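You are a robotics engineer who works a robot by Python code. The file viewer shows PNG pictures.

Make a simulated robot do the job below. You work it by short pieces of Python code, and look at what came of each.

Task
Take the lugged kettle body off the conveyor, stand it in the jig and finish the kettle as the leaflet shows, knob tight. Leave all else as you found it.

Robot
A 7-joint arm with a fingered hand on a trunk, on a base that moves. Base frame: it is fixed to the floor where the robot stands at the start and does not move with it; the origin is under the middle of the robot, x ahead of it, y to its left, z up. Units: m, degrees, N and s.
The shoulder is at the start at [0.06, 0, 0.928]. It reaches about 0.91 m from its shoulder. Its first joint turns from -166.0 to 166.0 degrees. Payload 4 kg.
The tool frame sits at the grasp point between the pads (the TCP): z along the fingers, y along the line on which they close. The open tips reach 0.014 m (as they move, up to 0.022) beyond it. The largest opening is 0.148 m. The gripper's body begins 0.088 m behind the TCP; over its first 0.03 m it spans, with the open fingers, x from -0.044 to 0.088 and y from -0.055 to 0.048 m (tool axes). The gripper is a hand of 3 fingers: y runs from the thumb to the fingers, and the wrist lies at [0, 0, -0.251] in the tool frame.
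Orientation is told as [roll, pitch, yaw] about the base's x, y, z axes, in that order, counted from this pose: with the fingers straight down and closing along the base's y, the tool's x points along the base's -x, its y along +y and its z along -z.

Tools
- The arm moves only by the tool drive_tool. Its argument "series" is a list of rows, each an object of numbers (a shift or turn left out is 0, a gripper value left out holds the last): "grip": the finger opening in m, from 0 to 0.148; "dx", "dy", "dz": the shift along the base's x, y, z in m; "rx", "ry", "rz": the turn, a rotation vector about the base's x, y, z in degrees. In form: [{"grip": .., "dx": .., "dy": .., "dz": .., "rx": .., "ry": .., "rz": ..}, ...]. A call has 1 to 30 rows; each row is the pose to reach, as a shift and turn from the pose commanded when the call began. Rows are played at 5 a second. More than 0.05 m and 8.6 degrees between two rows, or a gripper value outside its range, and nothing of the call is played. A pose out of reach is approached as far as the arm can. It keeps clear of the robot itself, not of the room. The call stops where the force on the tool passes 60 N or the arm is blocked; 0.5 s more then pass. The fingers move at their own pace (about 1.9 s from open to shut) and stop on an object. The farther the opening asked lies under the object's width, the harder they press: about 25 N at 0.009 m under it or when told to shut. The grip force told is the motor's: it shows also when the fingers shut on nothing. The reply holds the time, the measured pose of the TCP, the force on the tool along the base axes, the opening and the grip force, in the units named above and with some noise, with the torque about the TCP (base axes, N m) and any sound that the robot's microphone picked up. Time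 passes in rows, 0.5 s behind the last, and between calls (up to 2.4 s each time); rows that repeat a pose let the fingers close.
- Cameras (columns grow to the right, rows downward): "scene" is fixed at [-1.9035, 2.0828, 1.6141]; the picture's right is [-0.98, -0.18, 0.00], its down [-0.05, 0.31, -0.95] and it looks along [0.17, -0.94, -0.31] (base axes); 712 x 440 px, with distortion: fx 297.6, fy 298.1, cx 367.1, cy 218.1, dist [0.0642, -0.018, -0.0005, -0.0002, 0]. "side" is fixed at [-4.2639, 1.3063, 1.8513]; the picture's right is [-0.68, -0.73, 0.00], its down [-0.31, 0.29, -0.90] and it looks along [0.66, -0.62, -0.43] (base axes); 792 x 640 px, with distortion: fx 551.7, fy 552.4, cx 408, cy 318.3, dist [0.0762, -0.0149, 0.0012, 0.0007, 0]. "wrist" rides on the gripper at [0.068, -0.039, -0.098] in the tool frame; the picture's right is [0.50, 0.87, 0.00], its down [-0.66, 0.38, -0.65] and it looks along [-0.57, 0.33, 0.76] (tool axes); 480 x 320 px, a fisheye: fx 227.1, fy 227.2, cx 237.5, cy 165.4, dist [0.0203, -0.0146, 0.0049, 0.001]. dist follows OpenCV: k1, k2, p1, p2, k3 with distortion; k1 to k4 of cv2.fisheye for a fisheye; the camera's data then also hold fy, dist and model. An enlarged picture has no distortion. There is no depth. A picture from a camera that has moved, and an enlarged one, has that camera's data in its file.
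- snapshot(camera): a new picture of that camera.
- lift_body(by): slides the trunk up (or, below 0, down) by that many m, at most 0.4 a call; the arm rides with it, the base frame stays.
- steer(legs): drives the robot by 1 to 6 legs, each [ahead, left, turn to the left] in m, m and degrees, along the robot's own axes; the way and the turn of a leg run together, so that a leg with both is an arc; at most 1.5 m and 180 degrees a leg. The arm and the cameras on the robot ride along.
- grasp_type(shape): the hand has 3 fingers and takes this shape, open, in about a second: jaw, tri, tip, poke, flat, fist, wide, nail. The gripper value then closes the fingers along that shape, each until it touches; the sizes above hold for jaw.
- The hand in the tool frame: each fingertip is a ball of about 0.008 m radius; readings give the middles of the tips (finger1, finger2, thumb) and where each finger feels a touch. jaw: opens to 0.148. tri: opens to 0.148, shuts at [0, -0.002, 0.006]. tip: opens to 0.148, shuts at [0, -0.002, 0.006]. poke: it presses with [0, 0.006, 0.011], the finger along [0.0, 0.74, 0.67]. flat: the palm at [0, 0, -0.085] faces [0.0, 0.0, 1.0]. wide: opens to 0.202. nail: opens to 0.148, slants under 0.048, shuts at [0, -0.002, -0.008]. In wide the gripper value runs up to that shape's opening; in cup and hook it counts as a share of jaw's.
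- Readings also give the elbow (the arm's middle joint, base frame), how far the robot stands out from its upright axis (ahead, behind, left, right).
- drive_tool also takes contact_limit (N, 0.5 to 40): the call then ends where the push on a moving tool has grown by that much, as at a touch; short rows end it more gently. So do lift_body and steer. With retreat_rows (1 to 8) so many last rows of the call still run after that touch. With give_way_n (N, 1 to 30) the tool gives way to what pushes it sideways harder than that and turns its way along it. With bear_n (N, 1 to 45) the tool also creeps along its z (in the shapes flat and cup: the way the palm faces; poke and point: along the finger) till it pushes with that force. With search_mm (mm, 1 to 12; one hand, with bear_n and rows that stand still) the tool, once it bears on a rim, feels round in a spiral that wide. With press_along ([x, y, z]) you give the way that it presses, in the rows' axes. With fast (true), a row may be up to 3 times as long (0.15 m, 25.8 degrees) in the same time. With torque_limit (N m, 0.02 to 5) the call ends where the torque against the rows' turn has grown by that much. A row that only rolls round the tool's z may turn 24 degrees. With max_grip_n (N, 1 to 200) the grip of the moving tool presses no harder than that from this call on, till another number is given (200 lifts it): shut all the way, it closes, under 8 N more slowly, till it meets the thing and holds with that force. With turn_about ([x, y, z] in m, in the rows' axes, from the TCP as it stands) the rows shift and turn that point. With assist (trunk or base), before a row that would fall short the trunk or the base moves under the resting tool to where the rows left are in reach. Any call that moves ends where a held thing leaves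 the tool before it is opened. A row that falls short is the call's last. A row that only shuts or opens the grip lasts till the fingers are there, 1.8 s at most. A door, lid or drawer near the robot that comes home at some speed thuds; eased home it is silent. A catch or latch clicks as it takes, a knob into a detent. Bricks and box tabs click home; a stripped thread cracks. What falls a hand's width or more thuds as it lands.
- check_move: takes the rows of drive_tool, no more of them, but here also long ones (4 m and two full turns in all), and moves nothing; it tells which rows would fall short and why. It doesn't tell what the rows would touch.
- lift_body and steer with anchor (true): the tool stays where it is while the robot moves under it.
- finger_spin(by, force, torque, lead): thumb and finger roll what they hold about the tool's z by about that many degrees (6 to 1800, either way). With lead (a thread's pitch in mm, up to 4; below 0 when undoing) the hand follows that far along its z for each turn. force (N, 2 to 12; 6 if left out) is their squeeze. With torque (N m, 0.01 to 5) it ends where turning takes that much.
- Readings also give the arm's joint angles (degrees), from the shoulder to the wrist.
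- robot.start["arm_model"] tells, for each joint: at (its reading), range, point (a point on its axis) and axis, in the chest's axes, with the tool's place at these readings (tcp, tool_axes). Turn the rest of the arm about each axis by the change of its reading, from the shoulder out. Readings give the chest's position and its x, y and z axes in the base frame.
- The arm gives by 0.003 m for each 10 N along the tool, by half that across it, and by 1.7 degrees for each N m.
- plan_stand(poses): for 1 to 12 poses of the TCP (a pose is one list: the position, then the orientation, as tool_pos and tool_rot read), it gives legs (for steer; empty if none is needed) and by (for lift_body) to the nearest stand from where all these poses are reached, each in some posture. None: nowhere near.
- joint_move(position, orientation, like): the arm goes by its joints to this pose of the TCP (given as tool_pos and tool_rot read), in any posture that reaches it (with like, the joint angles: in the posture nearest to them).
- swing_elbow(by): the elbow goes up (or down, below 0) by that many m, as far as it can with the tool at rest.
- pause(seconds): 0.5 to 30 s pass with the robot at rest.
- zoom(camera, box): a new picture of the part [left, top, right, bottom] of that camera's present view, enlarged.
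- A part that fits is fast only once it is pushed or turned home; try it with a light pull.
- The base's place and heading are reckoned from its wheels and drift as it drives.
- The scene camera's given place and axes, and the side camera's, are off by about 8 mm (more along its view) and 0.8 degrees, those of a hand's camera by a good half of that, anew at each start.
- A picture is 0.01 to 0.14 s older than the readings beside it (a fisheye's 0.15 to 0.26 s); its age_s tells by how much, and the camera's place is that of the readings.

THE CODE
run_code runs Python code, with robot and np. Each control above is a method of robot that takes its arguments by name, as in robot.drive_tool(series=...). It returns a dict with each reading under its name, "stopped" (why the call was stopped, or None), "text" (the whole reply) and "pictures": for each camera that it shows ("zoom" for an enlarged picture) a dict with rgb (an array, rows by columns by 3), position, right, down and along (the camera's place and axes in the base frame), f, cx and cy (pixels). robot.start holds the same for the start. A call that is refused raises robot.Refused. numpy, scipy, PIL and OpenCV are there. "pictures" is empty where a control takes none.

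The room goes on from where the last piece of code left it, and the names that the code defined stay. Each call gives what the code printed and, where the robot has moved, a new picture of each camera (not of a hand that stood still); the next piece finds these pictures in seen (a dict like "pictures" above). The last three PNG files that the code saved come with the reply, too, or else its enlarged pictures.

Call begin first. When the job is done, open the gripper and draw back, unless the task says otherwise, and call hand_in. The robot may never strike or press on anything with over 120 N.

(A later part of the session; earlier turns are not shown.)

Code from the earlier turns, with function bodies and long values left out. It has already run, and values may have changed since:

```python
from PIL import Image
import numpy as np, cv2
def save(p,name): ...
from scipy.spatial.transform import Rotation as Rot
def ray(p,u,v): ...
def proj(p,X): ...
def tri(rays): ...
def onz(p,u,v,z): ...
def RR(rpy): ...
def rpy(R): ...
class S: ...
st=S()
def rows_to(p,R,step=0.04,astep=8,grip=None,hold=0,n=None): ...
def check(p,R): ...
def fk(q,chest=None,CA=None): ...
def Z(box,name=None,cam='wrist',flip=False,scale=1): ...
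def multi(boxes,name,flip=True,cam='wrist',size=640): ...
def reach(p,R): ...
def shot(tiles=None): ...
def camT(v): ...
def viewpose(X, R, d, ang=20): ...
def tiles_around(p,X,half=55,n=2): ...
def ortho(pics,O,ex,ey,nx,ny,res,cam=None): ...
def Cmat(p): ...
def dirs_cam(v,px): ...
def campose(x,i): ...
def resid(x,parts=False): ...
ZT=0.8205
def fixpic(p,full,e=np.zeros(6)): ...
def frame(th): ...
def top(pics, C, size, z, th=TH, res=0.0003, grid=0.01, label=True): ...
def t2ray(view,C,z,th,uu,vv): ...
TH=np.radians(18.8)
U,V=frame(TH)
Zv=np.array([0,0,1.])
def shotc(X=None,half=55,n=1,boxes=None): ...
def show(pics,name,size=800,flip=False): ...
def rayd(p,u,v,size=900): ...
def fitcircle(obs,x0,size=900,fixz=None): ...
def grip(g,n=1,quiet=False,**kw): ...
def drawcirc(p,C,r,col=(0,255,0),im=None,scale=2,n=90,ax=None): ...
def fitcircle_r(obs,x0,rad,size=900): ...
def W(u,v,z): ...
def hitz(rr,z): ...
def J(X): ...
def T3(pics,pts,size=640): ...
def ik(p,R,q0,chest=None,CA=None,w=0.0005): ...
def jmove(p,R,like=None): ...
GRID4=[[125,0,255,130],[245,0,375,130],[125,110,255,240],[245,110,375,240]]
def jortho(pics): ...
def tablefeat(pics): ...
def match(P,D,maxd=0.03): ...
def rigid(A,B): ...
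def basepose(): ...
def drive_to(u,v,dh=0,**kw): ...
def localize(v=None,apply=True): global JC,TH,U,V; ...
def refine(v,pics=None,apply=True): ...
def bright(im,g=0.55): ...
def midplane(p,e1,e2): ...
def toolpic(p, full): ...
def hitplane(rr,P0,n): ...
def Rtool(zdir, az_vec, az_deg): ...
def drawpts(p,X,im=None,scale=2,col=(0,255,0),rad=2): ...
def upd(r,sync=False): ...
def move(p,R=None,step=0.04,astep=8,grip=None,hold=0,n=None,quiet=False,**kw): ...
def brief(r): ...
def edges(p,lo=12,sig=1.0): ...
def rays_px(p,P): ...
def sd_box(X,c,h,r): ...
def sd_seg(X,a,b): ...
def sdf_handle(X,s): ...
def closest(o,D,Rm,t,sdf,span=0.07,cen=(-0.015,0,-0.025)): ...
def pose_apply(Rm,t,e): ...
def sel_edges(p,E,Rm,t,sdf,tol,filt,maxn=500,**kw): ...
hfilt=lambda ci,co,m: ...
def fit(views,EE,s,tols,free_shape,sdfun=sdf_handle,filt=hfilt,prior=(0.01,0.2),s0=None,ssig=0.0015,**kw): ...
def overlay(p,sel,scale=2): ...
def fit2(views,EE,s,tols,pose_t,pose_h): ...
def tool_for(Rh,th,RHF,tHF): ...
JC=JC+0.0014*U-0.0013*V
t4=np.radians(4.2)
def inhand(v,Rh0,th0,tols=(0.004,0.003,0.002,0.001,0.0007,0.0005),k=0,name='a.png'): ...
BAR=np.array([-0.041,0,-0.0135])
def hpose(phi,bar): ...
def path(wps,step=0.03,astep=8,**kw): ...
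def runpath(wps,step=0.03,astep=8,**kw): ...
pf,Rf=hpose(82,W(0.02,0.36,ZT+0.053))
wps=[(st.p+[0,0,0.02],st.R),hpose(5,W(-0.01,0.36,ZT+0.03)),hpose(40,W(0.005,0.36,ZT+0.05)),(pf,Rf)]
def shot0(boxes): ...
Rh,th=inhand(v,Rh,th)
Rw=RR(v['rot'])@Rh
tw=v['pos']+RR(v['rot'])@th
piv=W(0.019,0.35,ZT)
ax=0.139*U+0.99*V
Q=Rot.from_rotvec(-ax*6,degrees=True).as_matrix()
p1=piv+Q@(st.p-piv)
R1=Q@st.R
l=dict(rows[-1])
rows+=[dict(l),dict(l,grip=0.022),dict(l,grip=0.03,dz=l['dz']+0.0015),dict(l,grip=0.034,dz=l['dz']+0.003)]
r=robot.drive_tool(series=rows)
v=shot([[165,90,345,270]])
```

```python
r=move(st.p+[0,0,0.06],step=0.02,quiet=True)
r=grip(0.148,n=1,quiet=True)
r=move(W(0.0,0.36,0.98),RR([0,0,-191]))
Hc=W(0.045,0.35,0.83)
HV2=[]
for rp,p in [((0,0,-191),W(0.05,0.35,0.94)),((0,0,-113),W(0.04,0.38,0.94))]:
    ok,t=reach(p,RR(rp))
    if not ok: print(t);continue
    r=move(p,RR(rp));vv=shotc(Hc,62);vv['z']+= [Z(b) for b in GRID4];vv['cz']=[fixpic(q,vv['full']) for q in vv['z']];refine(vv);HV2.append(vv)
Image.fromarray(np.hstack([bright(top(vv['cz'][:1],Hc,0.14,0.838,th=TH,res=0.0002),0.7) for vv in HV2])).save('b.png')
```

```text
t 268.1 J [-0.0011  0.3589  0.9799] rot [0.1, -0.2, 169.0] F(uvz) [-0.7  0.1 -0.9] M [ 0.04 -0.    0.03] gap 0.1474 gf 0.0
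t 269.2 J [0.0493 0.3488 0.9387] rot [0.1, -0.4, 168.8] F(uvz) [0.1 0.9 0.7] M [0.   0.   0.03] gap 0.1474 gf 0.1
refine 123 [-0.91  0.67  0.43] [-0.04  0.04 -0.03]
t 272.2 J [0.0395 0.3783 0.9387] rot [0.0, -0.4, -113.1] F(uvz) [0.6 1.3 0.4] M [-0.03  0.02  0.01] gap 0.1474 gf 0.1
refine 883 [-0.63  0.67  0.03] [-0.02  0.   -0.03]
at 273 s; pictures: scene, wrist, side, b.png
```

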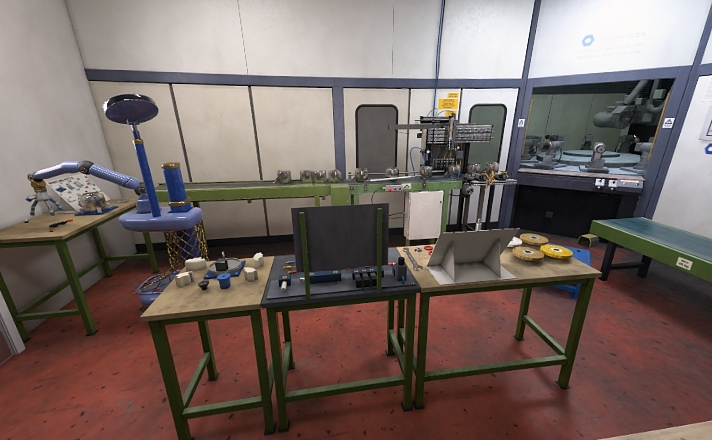

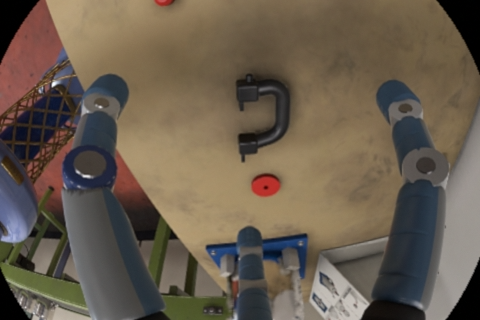

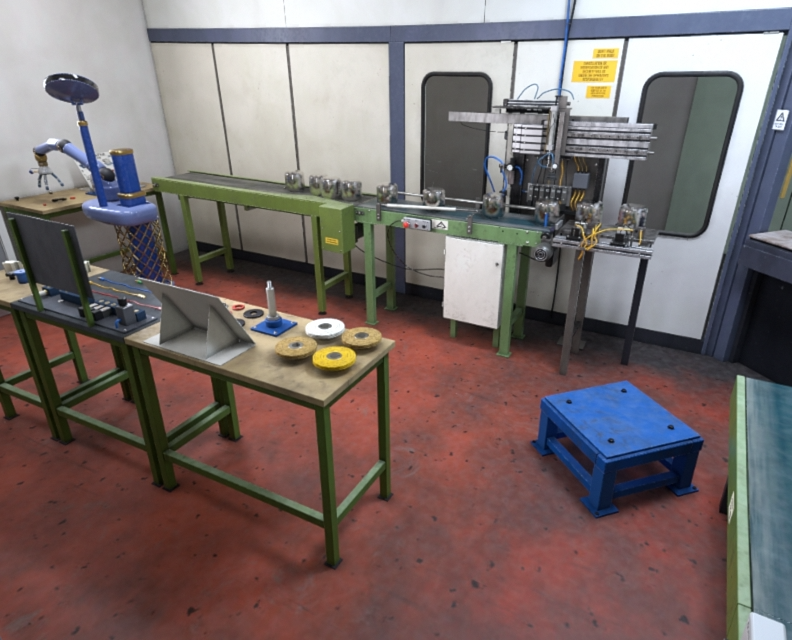

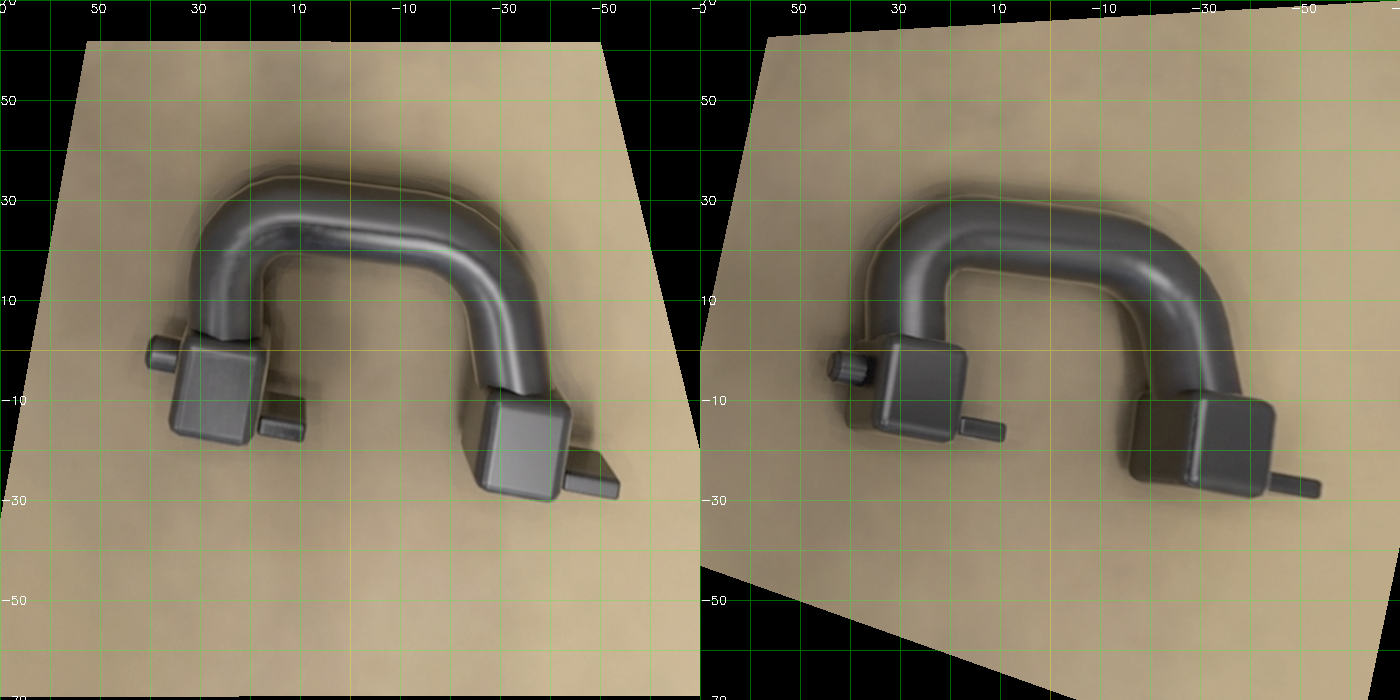

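```python
JC=JC+0.0007*U-0.0006*V
hz=0.184*U+0.983*V;hxh=-0.983*U+0.184*V
hx=hxh*np.cos(t4)+Zv*np.sin(t4);RH=np.array([hx,np.cross(hz,hx),hz]).T;tH=W(0.0305,0.3691,0.831)
barc=tH+RH@BAR;print(J(barc))
t9=np.radians(6);zg=-Zv*np.cos(t9)+hxh*np.sin(t9)
Rg=Rtool(zg,hxh-0.06*hz,150)
tipc=barc-0.006*hxh;tipc[2]=ZT+0.009+0.012*np.sin(t9);pg=tipc-0.006*zg;print(J(pg))
r=grip(0.036,n=2,quiet=True)
print(reach(pg+[0,0,0.03],Rg))
r=move(pg+[0,0,0.03],Rg);print(r['joint angles'])
r=move(pg+[0,0,0.006],step=0.01,quiet=True)
r=move(pg-[0,0,0.005],step=0.001,contact_limit=3)
v=shotc(boxes=[[165,90,345,270]]);brief(st.last)
Rh,th=inhand(v,Rg.T@RH,Rg.T@(tH-v['pos']))
def standrows(Rh,th,target=87,gap0=0.003,gap1=0.0003,n=10):
    # turn the handle about its own long axis till its blocks point down, its lowest edge kept just over the bench
    Rw=st.R@Rh;tw=st.p+st.R@th;phi0=np.degrees(np.arcsin(-Rw[2,0]))
    a=Rw[:,2].copy();a[2]=0;a/=np.linalg.norm(a)
    cor=np.array([[x_,y_,z_] for x_ in (0.0015,-0.0128) for y_ in (-0.0074,0.0074) for z_ in (0.0085,-0.054)])
    piv=tw+Rw@[0.0015,-0.0074,-0.02];wps=[]
    for i in range(1,n+1):
        Q=Rot.from_rotvec(-a*(target-phi0)*i/n,degrees=True).as_matrix()
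        p=piv+Q@(st.p-piv);R=Q@st.R;low=min((p+R@(th+Rh@c))[2] for c in cor)-0.0028
        p[2]+=ZT+(gap0 if i<n else gap1)-low;wps.append((p,R))
    print('final elevation',np.degrees(np.arcsin(-R[2,2])),'hx',np.array([U,V,Zv])@(R@Rh)[:,0],J(p),'knuckle',(p+R@[-0.866*0.049,0.5*0.049,-0.041])[2]-0.009-ZT)
    return wps
wps=standrows(Rh,th,85);print(robot.check_move(series=path(wps,0.05,9)[:30])['text'])
```

```text
[0.0682 0.3483 0.828 ]
[0.0747 0.3471 0.8367]
(True, 'every row is in reach')
t 278.3 J [0.0749 0.3454 0.8665] rot [2.6, -5.3, 161.6] F(uvz) [-0.4  0.6 -0.3] M [ 0.01 -0.    0.02] gap 0.0345 gf 0.2
[-6.9, 76.1, -29.0, 23.0, 29.0, 89.6, 123.1]
t 281.6 J [0.0723 0.3462 0.8365] rot [2.7, -5.4, 161.6] F(uvz) [0.4 0.5 0.4] M [-0.03  0.   -0.01] gap 0.0365 gf 0.1 ('touch', [[0.0231, 0.0078, 0.0152], None, None])
  >> ["stopped in row 9: the force on the tool changed by as much as was asked; the commanded pose now lies on the row's line, as far along as the tool got"]
t 282.1 J [0.0722 0.3463 0.8368] rot [2.7, -5.4, 161.6] F(uvz) [0.3 0.3 1.6] M [ 0.01 -0.03  0.  ] gap 0.0344 gf 0.2 ('touch', [[0.0241, 0.009, 0.0149], None, [0.0058, -0.0275, 0.015]])
n [500] mad mm [0.127]
d [ 2.1633 -0.1736 -0.3133] [-0.387  -0.1238 -0.3852] bar in tool [-0.0054  0.0018  0.0093]
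final elevation 7.185293818507857 hx [-0.0857  0.0158 -0.9963] [0.0142 0.3586 0.8733] knuckle 0.0004021159001440511
every row is in reach
fingertips at the last pose, as now bent (base frame): [[0.687, 0.3, 0.887], [0.679, 0.318, 0.848], [0.68, 0.344, 0.885]]
at 282 s; pictures: scene, wrist, side, a.png
```

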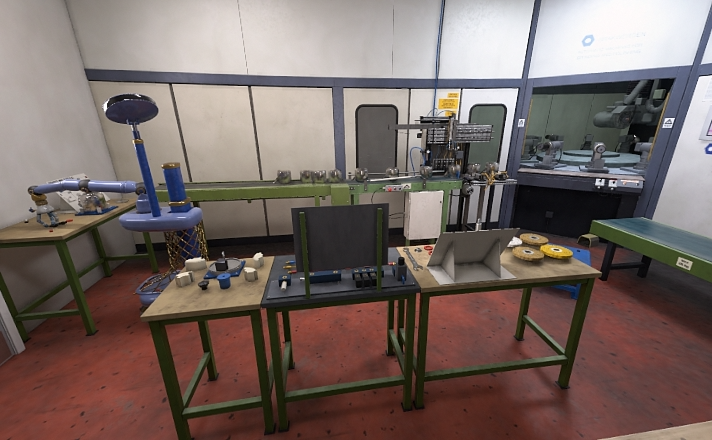

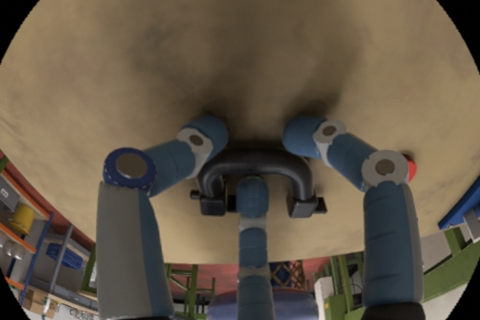

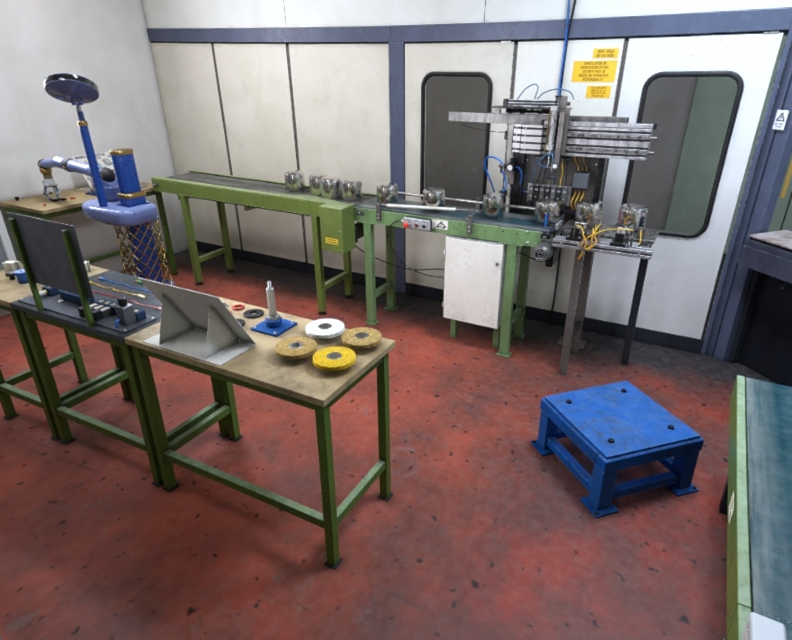

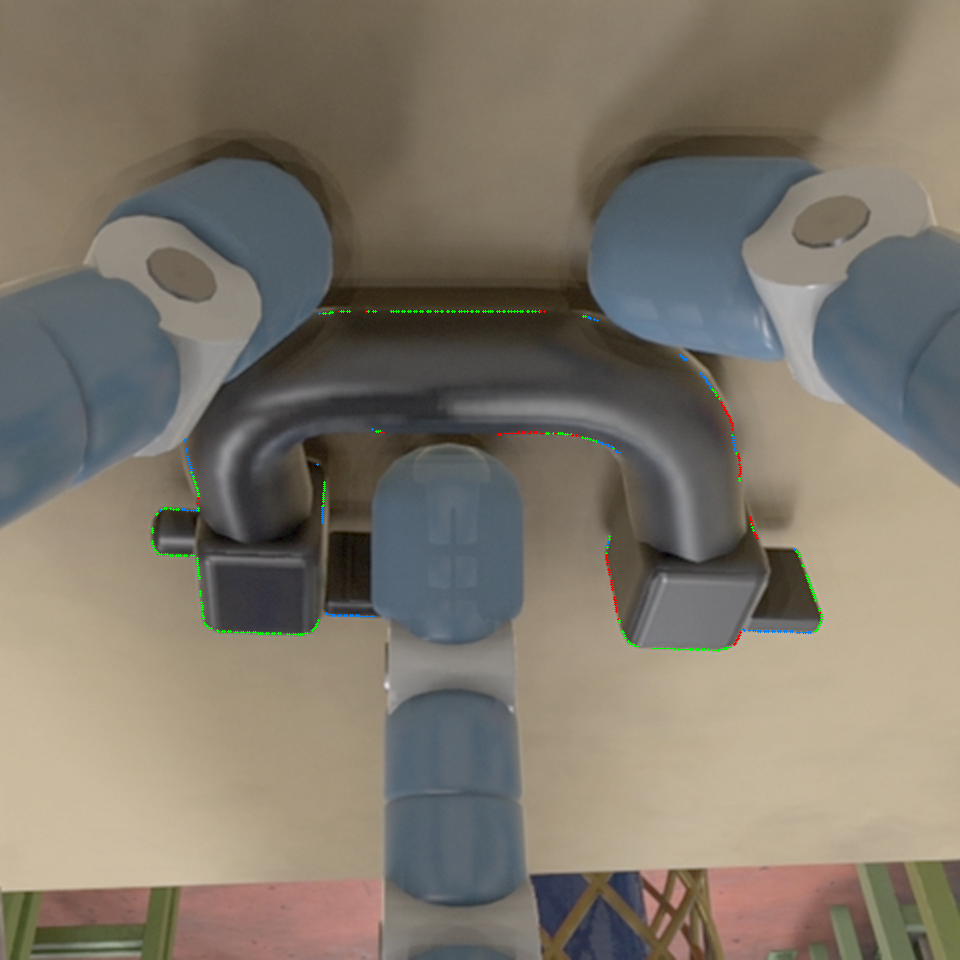

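```python
r=grip(0.0,n=4,max_grip_n=5)
r=move(st.p-[0,0,0.0035],n=3,hold=1);print(r['fingertips'])
v=shot0([[165,90,345,270]])
Rh,th=inhand(v,Rh,th)
wps=standrows(Rh,th,85,gap0=0.003,gap1=0.001)
rows=path(wps,0.05,8.55);print(len(rows))
l=dict(rows[-1]);rows+=[dict(l),dict(l,grip=0.028,dz=l['dz']+0.001),dict(l,grip=0.036,dz=l['dz']+0.003),dict(l,grip=0.036,dz=l['dz']+0.0035),dict(l,grip=0.036,dz=l['dz']+0.0035)]
r=robot.drive_tool(series=rows);st.last=r;st.p=wps[-1][0]+[0,0,0.0035];st.R=wps[-1][1]
if r['stopped']: upd(r,True)
brief(r)
v=shot([[165,90,345,270]]);brief(st.last)
show([bright(v['z'][0]['rgb'],0.7),Z([50,200,90,230],cam='scene')],'b.png',800)
```

```text
t 283.4 J [0.0731 0.3454 0.8375] rot [2.7, -5.4, 161.6] F(uvz) [0.3 0.1 1.6] M [ 0.01 -0.03 -0.01] gap 0.0162 gf 0.1 ('touch', [[0.0105, 0.0053, 0.0116], [-0.0119, 0.0071, 0.008], None])
[[0.0125, 0.0063, 0.0069], [-0.0189, 0.0094, 0.0062], [0.0004, -0.0179, 0.0062]] [('touch', [[0.0105, 0.0053, 0.0116], [-0.0119, 0.0071, 0.008], None])]
t 284.4 J [0.0732 0.346  0.8352] rot [2.7, -5.5, 161.6] F(uvz) [ 0.4 -0.1  3.1] M [0.03 0.04 0.02] gap 0.0154 gf 5.0 ('touch', [[0.003, 0.0045, 0.0066], [-0.0144, 0.0072, 0.0066], [-0.0052, -0.0104, 0.0061]])
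[[0.0076, 0.0012, 0.006], [-0.0193, 0.0086, 0.0059], [0.0, -0.013, 0.0042]]
n [485] mad mm [0.099]
d [2.2866 1.4408 2.4017] [0.2484 0.2969 9.0013] bar in tool [-0.0088  0.0005  0.0143]
final elevation -1.8158552407147988 hx [-0.0858  0.0151 -0.9963] [0.0051 0.3599 0.8749] knuckle -0.004759481279198896
20
t 289.9 J [0.0036 0.3589 0.8824] rot [-93.4, 63.1, 95.7] F(uvz) [ 1.7 -0.3 13.5] M [0.06 0.46 0.01] gap 0.0358 gf 0.1 ('touch', [None, [-0.0538, 0.0312, -0.041], None])
t 290.4 J [0.0037 0.3587 0.8828] rot [-93.4, 63.1, 95.8] F(uvz) [ 2.5  0.3 15. ] M [ 0.07  0.46 -0.02] gap 0.0353 gf 0.1 ('touch', [None, [-0.0542, 0.0307, -0.0401], None])
at 291 s; pictures: scene, wrist, side, a.png, b.png
```

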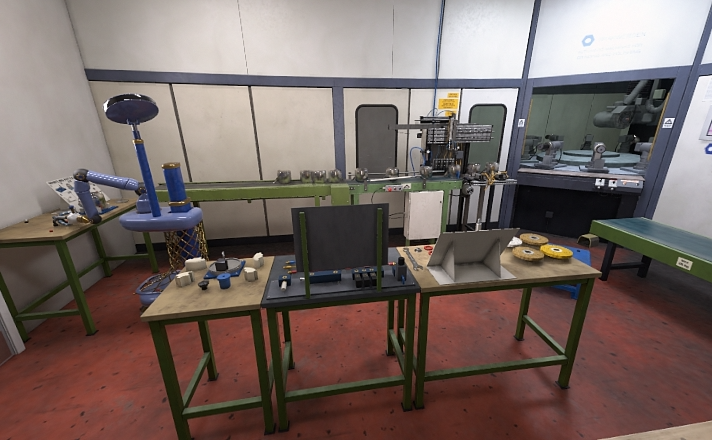

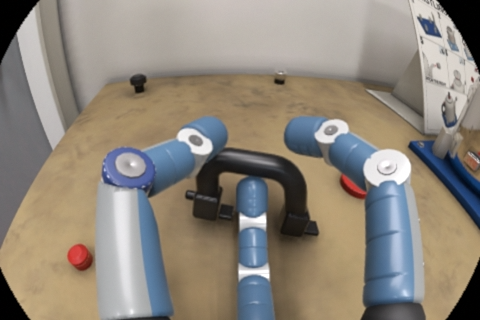

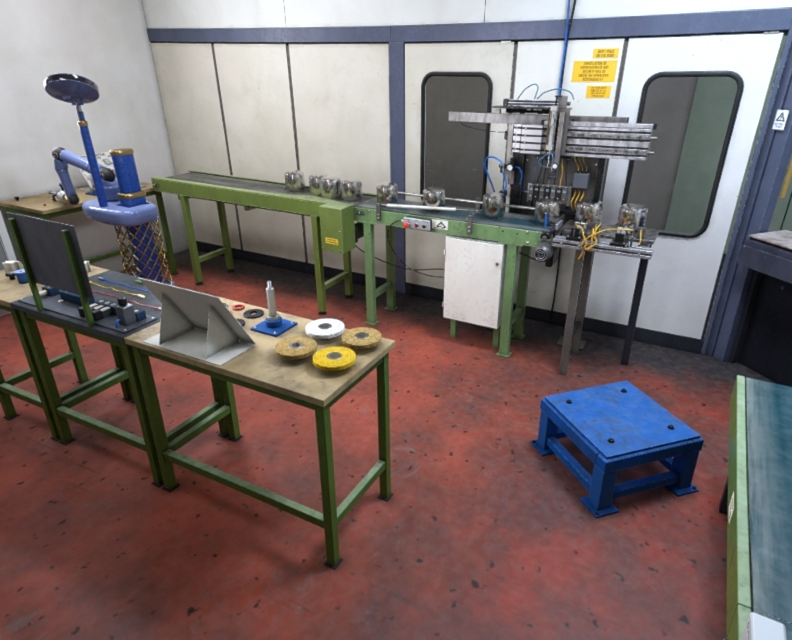

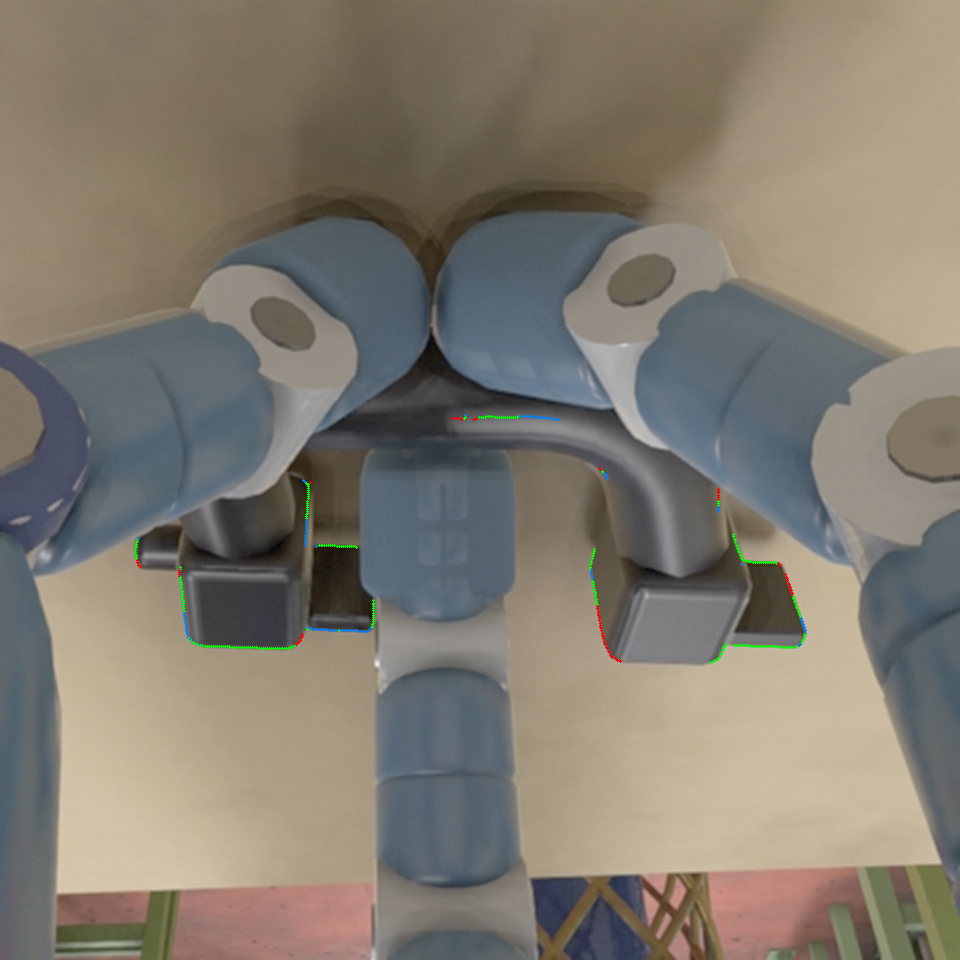

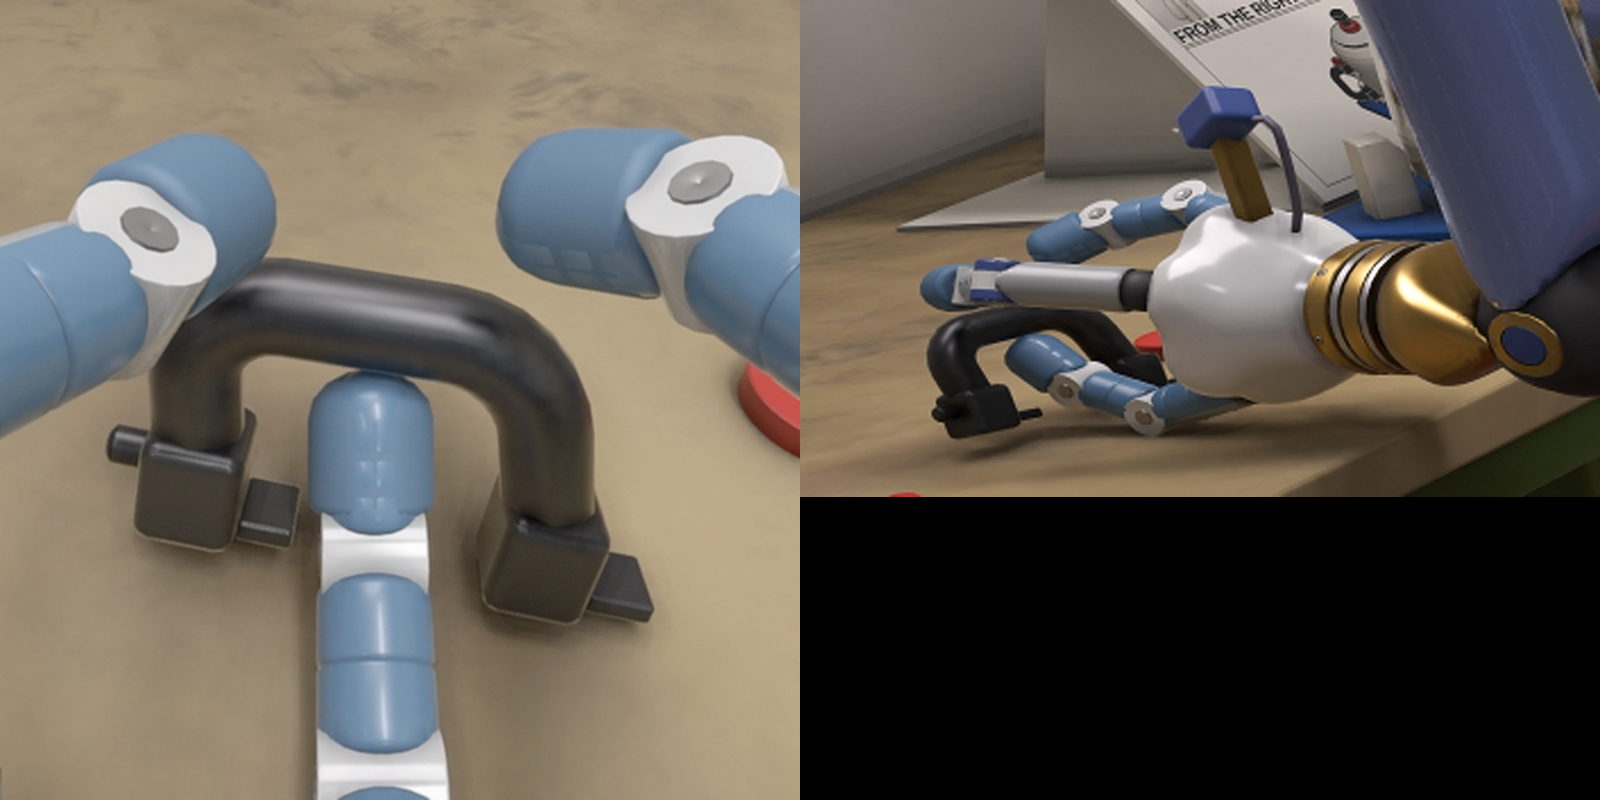

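```python
Rt=RR(v['rot']);a=0.184*U+0.983*V
RS=np.array([-Zv,np.cross(a,-Zv),a]).T;tS=W(0.02,0.372,ZT+0.0043)
Rh1,th1=inhand(v,Rt.T@RS,Rt.T@(tS-v['pos']),tols=(0.008,0.006,0.004,0.003,0.002,0.001,0.0007,0.0005))
Rw=Rt@Rh1;tw=v['pos']+Rt@th1
print(np.array([U,V,Zv])@Rw)
for z_ in (0.0085,-0.054):
    for y_ in (-0.0075,0.0075): print(J(tw+Rw@[0.0043,y_,z_]))
print('bar',J(tw+Rw@BAR),'tips',[J(v['pos']+Rt@t) for t in v['tips']])
show([Z([25,175,70,210],cam='side')],'b.png',800)
```

```text
n [361] mad mm [0.2]
d [-7.9851  4.0871  3.2848] [ 3.3319 -6.8964 -1.9958] bar in tool [-0.0104  0.0041  0.0068]
[[ 0.0595 -0.9697  0.2373]
 [ 0.1099  0.2426  0.964 ]
 [-0.9922 -0.0312  0.121 ]]
[0.0261 0.3828 0.8298]
[0.0116 0.3865 0.8293]
[0.0113 0.3226 0.8222]
[-0.0032  0.3262  0.8218]
bar [0.0109 0.3585 0.8718] tips [array([0.0052, 0.3364, 0.8972]), array([0.0102, 0.3557, 0.8577]), array([0.0139, 0.3803, 0.8947])]
at 291 s; pictures: a.png, b.png
```

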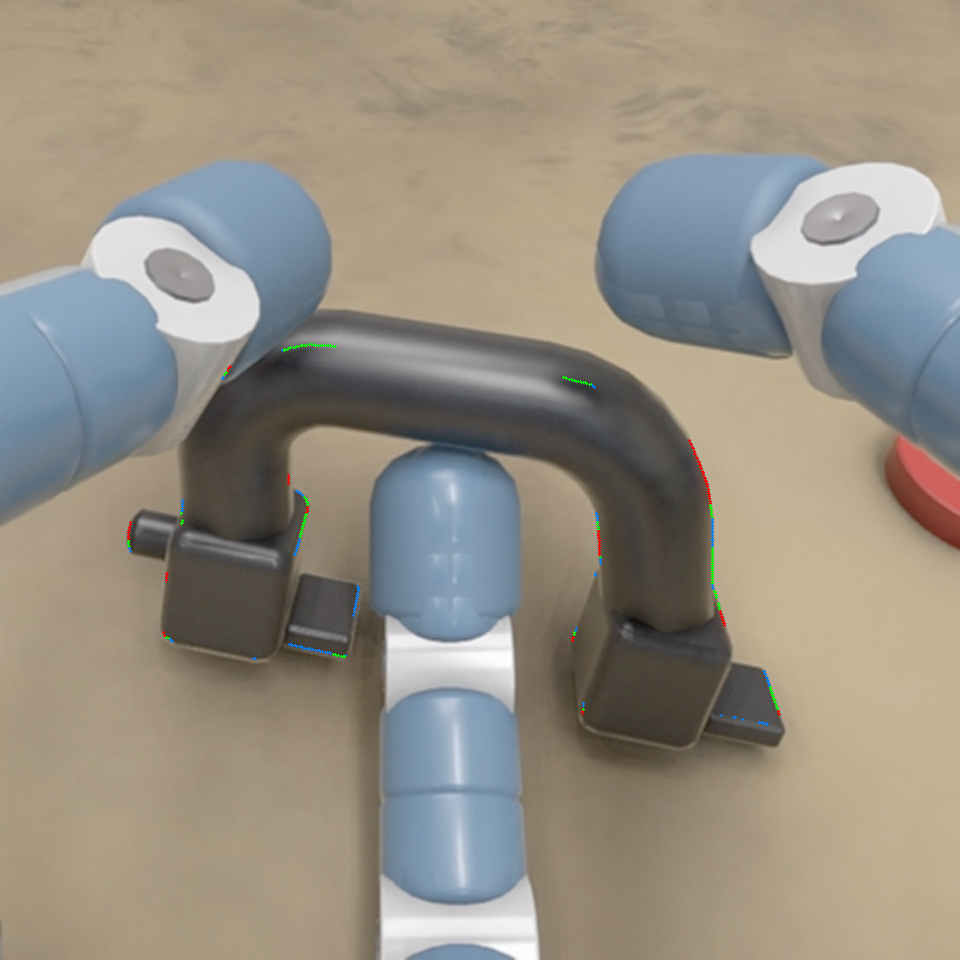

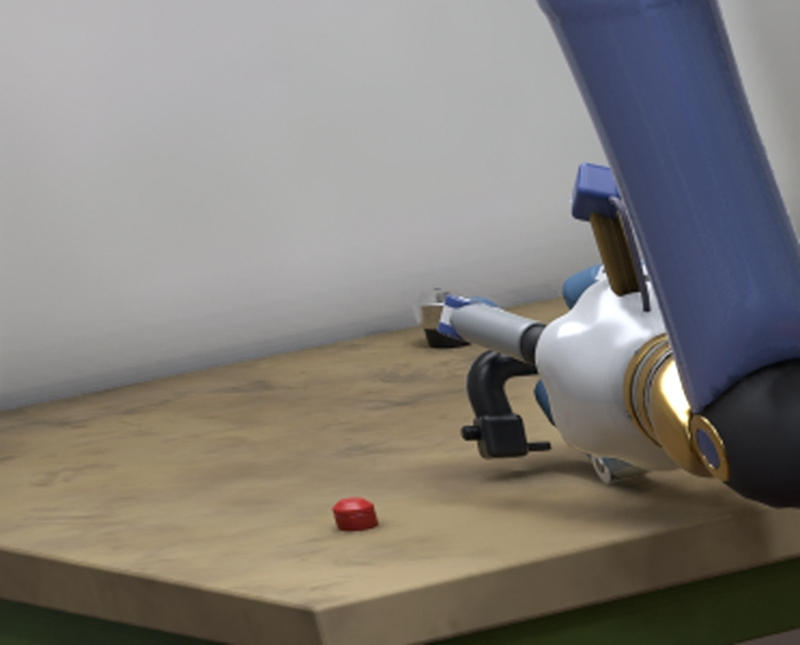

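```python
tip2=v['tips'][1];X=v['pos']+Rt@tip2
ax=np.cross(Zv,Rt[:,2]);ax/=np.linalg.norm(ax)
R1=Rot.from_rotvec(ax*14,degrees=True).as_matrix()@st.R;print('elev',np.degrees(np.arcsin(-R1[2,2])))
X1=X.copy();X1[2]=0.848;p1=X1-R1@tip2;print(J(p1),J(st.p))
r=move(p1,R1,n=12,hold=2)
v=shot([[165,90,345,270]]);brief(st.last)
show([bright(v['z'][0]['rgb'],0.7),Z([50,200,90,230],cam='scene')],'b.png',800)
```

```text
elev 12.184020930467334
[0.0098 0.3577 0.874 ] [0.0051 0.3599 0.8784]
t 293.7 J [0.0091 0.357  0.8746] rot [-64.2, 60.6, 121.4] F(uvz) [ 0.2 -0.4  0.5] M [ 0.01 -0.01  0.  ] gap 0.0361 gf 0.0
t 294.2 J [0.0092 0.357  0.8745] rot [-64.0, 60.6, 121.5] F(uvz) [-0.3  0.1  0. ] M [-0.01  0.01  0.  ] gap 0.036 gf 0.2
at 294 s; pictures: scene, wrist, side, b.png
```

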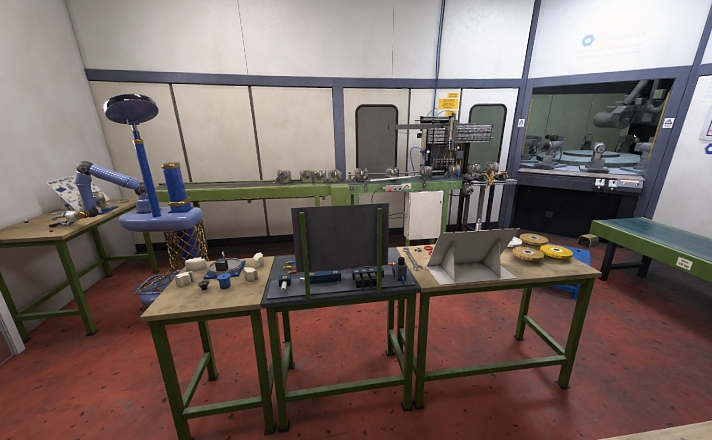

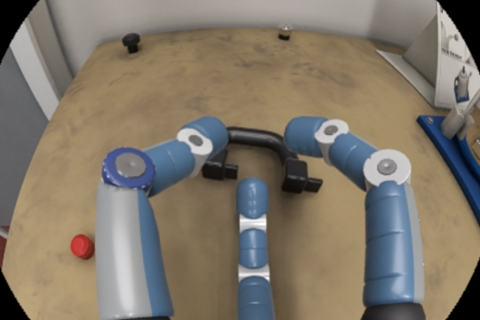

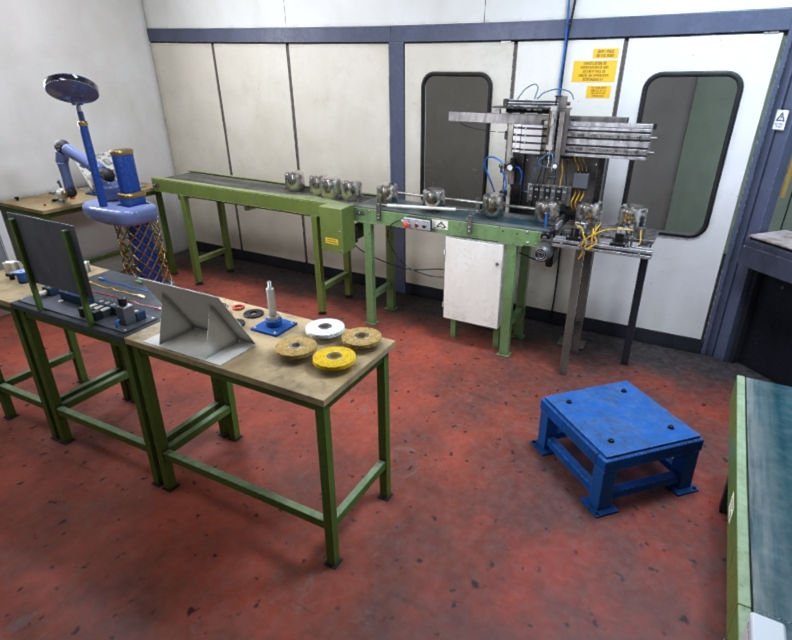

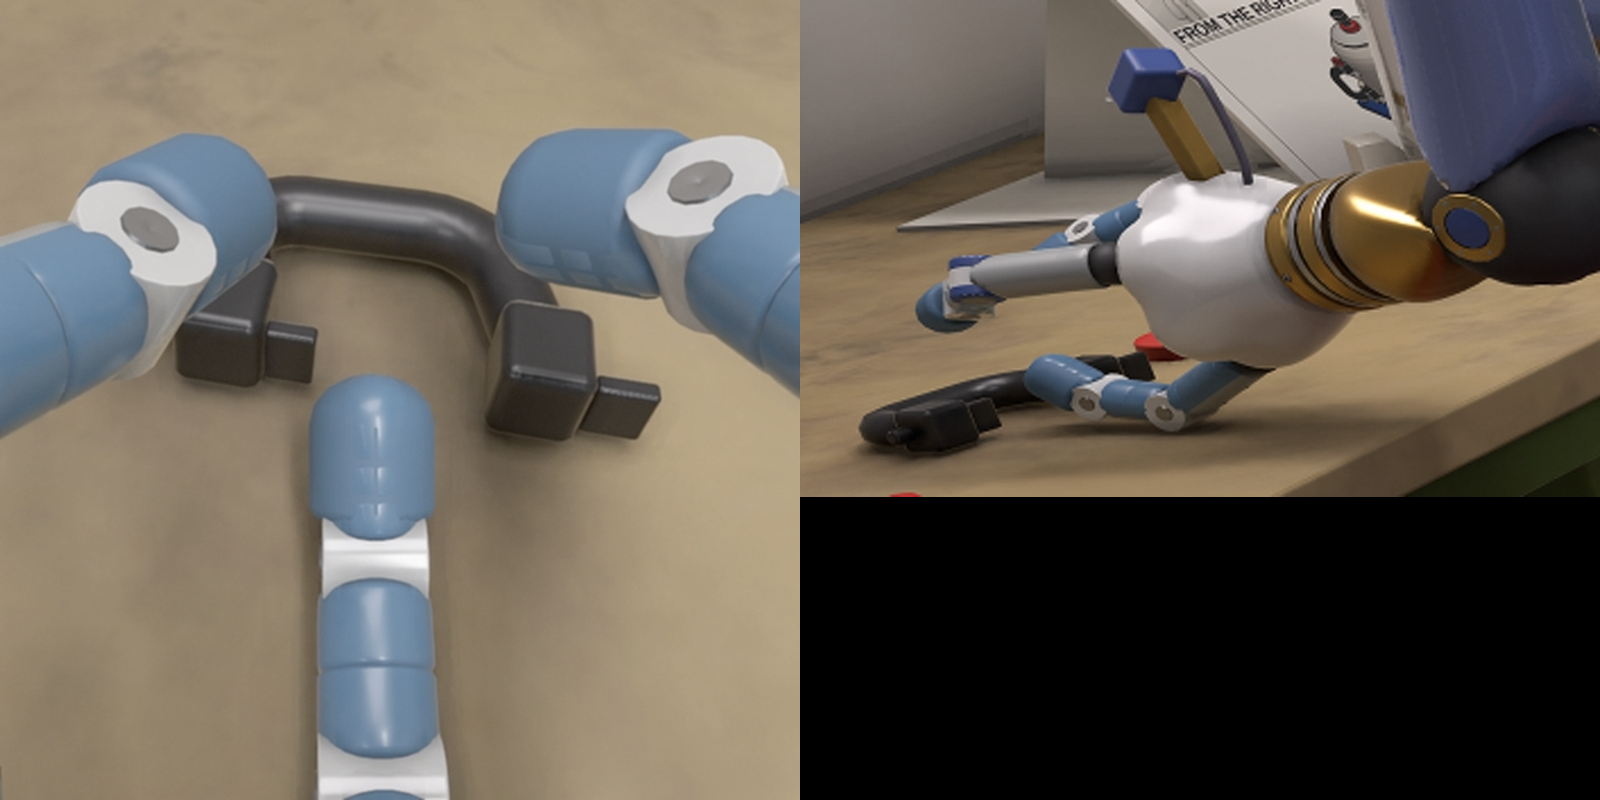

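```python
r=move(st.p+[0,0,0.06],step=0.02,quiet=True)
r=grip(0.148,n=1,quiet=True)
r=move(W(0.0,0.36,0.98),RR([0,0,-191]),quiet=True)
r=drive_to(-0.59,0.33)
r=move(W(0.0,0.36,0.98),RR([0,0,-150]),quiet=True)
v=localize()
Hc=W(0.045,0.35,0.83)
HV2=[];ES=[]
for rp,p in [((0,0,-113),W(0.04,0.38,0.94)),((0,0,-191),W(0.05,0.35,0.94))]:
    ok,t=reach(p,RR(rp))
    if not ok: print(t);continue
    r=move(p,RR(rp),quiet=True);vv=shotc(Hc,62);vv['z']+= [Z(b) for b in GRID4];vv['cz']=[fixpic(q,vv['full']) for q in vv['z']];ES.append(refine(vv));HV2.append(vv)
Image.fromarray(np.hstack([bright(top(vv['cz'][:1],Hc,0.14,0.838,th=TH,res=0.0002),0.7) for vv in HV2])).save('b.png')
```

```text
t 300.8 J [0.0278 0.3643 0.9793] rot [0.3, -0.1, 169.0] F(uvz) [ 0.5  0.7 -0.2] M [-0.03 -0.01  0.  ] gap 0.1456 gf 0.1
base (array([-0.5911,  0.3323]), np.float64(-0.197845699041018))
loc 532 [-0.0507  0.1277] [ 0.1195 -0.388 ] 0.046 1.0017
refine 815 [0.61 0.19 0.43] [-0.01  0.01  0.02]
refine 142 [-0.47  0.7  -0.92] [-0.    0.   -0.05]
at 308 s; pictures: scene, wrist, side, b.png
```

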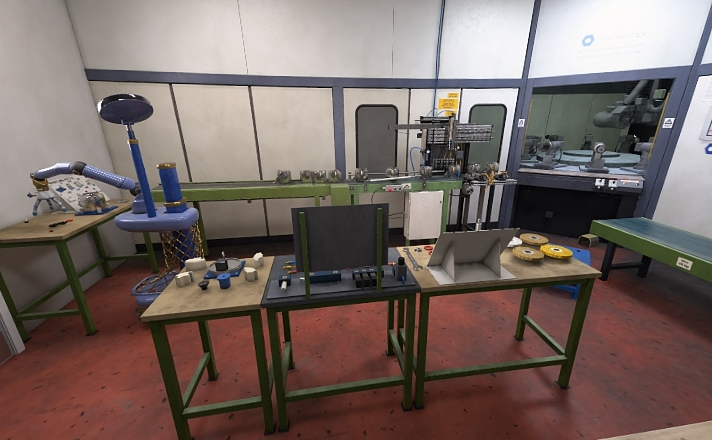

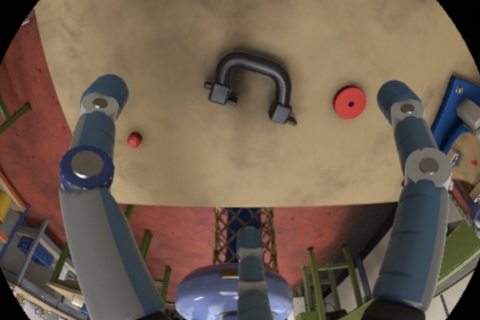

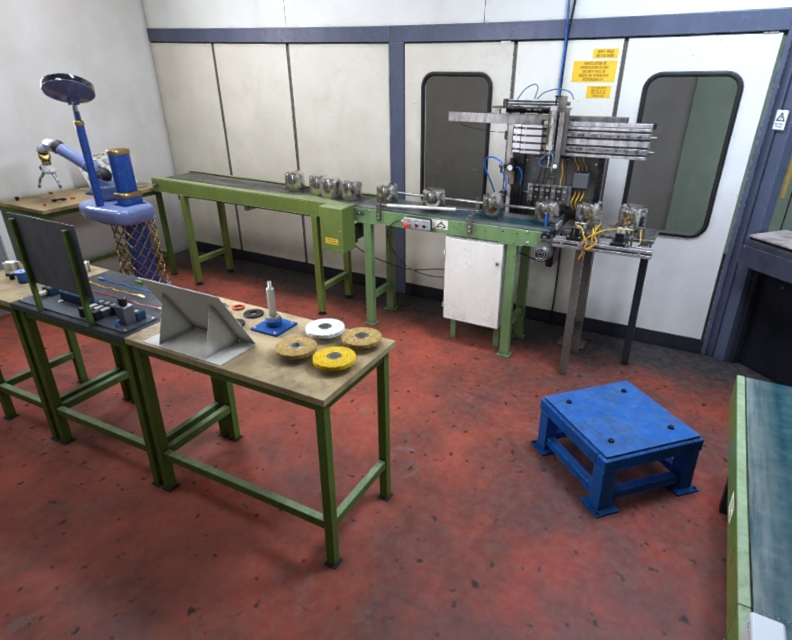

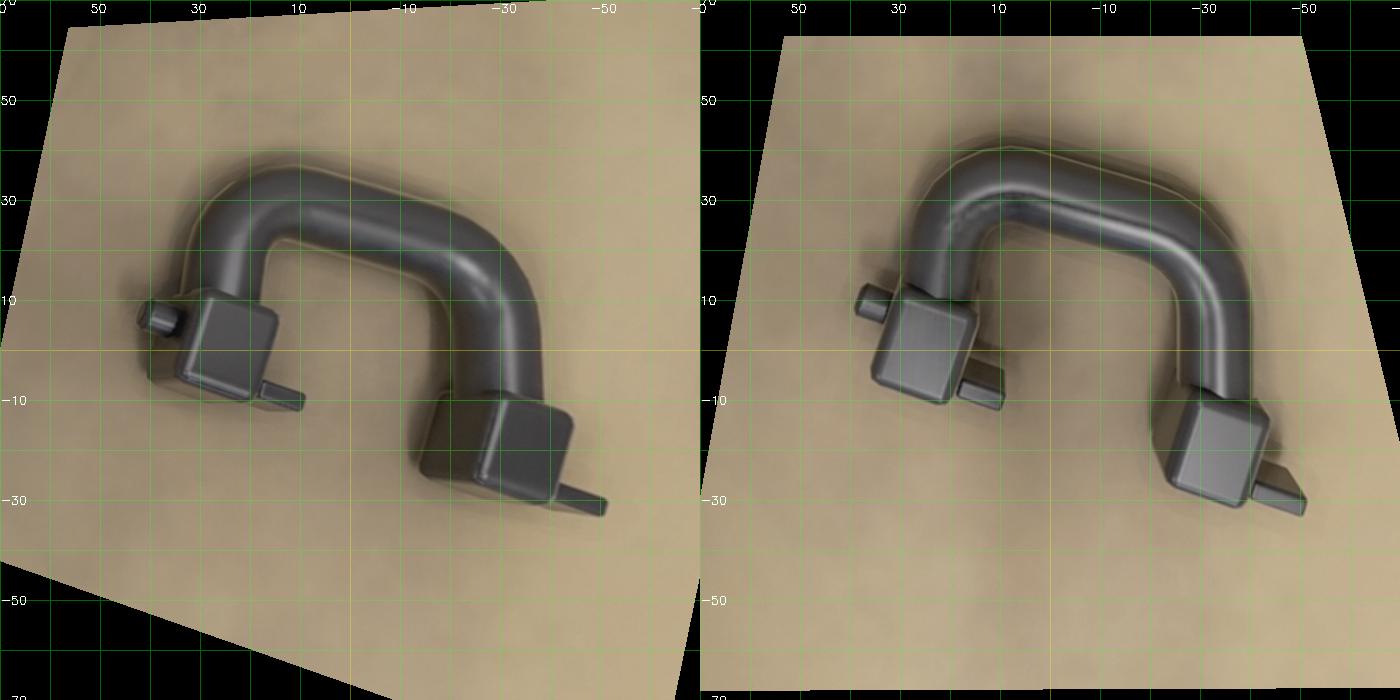

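```python
def pinch_bar(tH,hz,tilt=8):
    hxh=np.cross(Zv,hz);hx=hxh*np.cos(t4)+Zv*np.sin(t4);RH=np.array([hx,np.cross(hz,hx),hz]).T
    barc=tH+RH@(BAR+[0,0,-0.002]);t9=np.radians(tilt);zg=-Zv*np.cos(t9)+hxh*np.sin(t9)
    Rg=Rtool(zg,hxh-0.06*hz,150);tipc=barc-0.005*hxh;tipc[2]=ZT+0.009+0.012*np.sin(t9);pg=tipc-0.006*zg
    grip(0.036,n=2,quiet=True);ok,t=reach(pg+[0,0,0.03],Rg);assert ok,t
    move(pg+[0,0,0.03],Rg,quiet=True);move(pg+[0,0,0.006],step=0.01,quiet=True)
    r=move(pg-[0,0,0.005],step=0.001,contact_limit=3);return RH,hxh
hz=0.332*U+0.943*V;tH=W(0.0379,0.3692,0.831)
RH,hxh=pinch_bar(tH,hz)
r=grip(0.0,n=6,max_grip_n=5)
r=move(st.p-[0,0,0.0035],n=3,hold=2);print(r['fingertips'])
v=shot0([[165,90,345,270]]);show([bright(v['z'][0]['rgb'],0.7)],'a.png',900)
```

```text
t 314.8 J [0.0772 0.3381 0.8373] rot [3.5, -7.0, 152.7] F(uvz) [ 0.7 -0.8  1.4] M [-0.01 -0.02  0.  ] gap 0.0365 gf 0.1 ('touch', [[0.0245, 0.0082, 0.0155], None, [0.0044, -0.0282, 0.0151]])
  >> ["stopped in row 10: the force on the tool changed by as much as was asked; the commanded pose now lies on the row's line, as far along as the tool got"]
t 316.9 J [0.0772 0.3378 0.8375] rot [3.5, -7.0, 152.7] F(uvz) [ 0.2 -0.1  0.8] M [-0.03 -0.02  0.03] gap 0.0153 gf 5.6 ('touch', [[0.0073, 0.0098, 0.0068], [-0.012, 0.0066, 0.0075], [-0.0054, -0.0099, 0.0087]])
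[[0.012, 0.0058, 0.0045], [-0.0151, 0.01, 0.0058], [-0.0006, -0.0132, 0.0065]] [('touch', [[0.0073, 0.0098, 0.0068], [-0.012, 0.0066, 0.0075], [-0.0054, -0.0099, 0.0087]])]
t 318.0 J [0.0768 0.3378 0.837 ] rot [3.5, -7.1, 152.9] F(uvz) [ 0.2 -0.7  5.1] M [0.04 0.04 0.03] gap 0.0155 gf 5.1 ('touch', [[0.0067, 0.0089, 0.007], [-0.0119, 0.0071, 0.0082], [-0.0052, -0.01, 0.0068]])
[[0.0115, 0.0059, 0.0037], [-0.017, 0.0096, 0.0068], [-0.0003, -0.0132, 0.0044]]
at 318 s; pictures: scene, wrist, side, a.png
```

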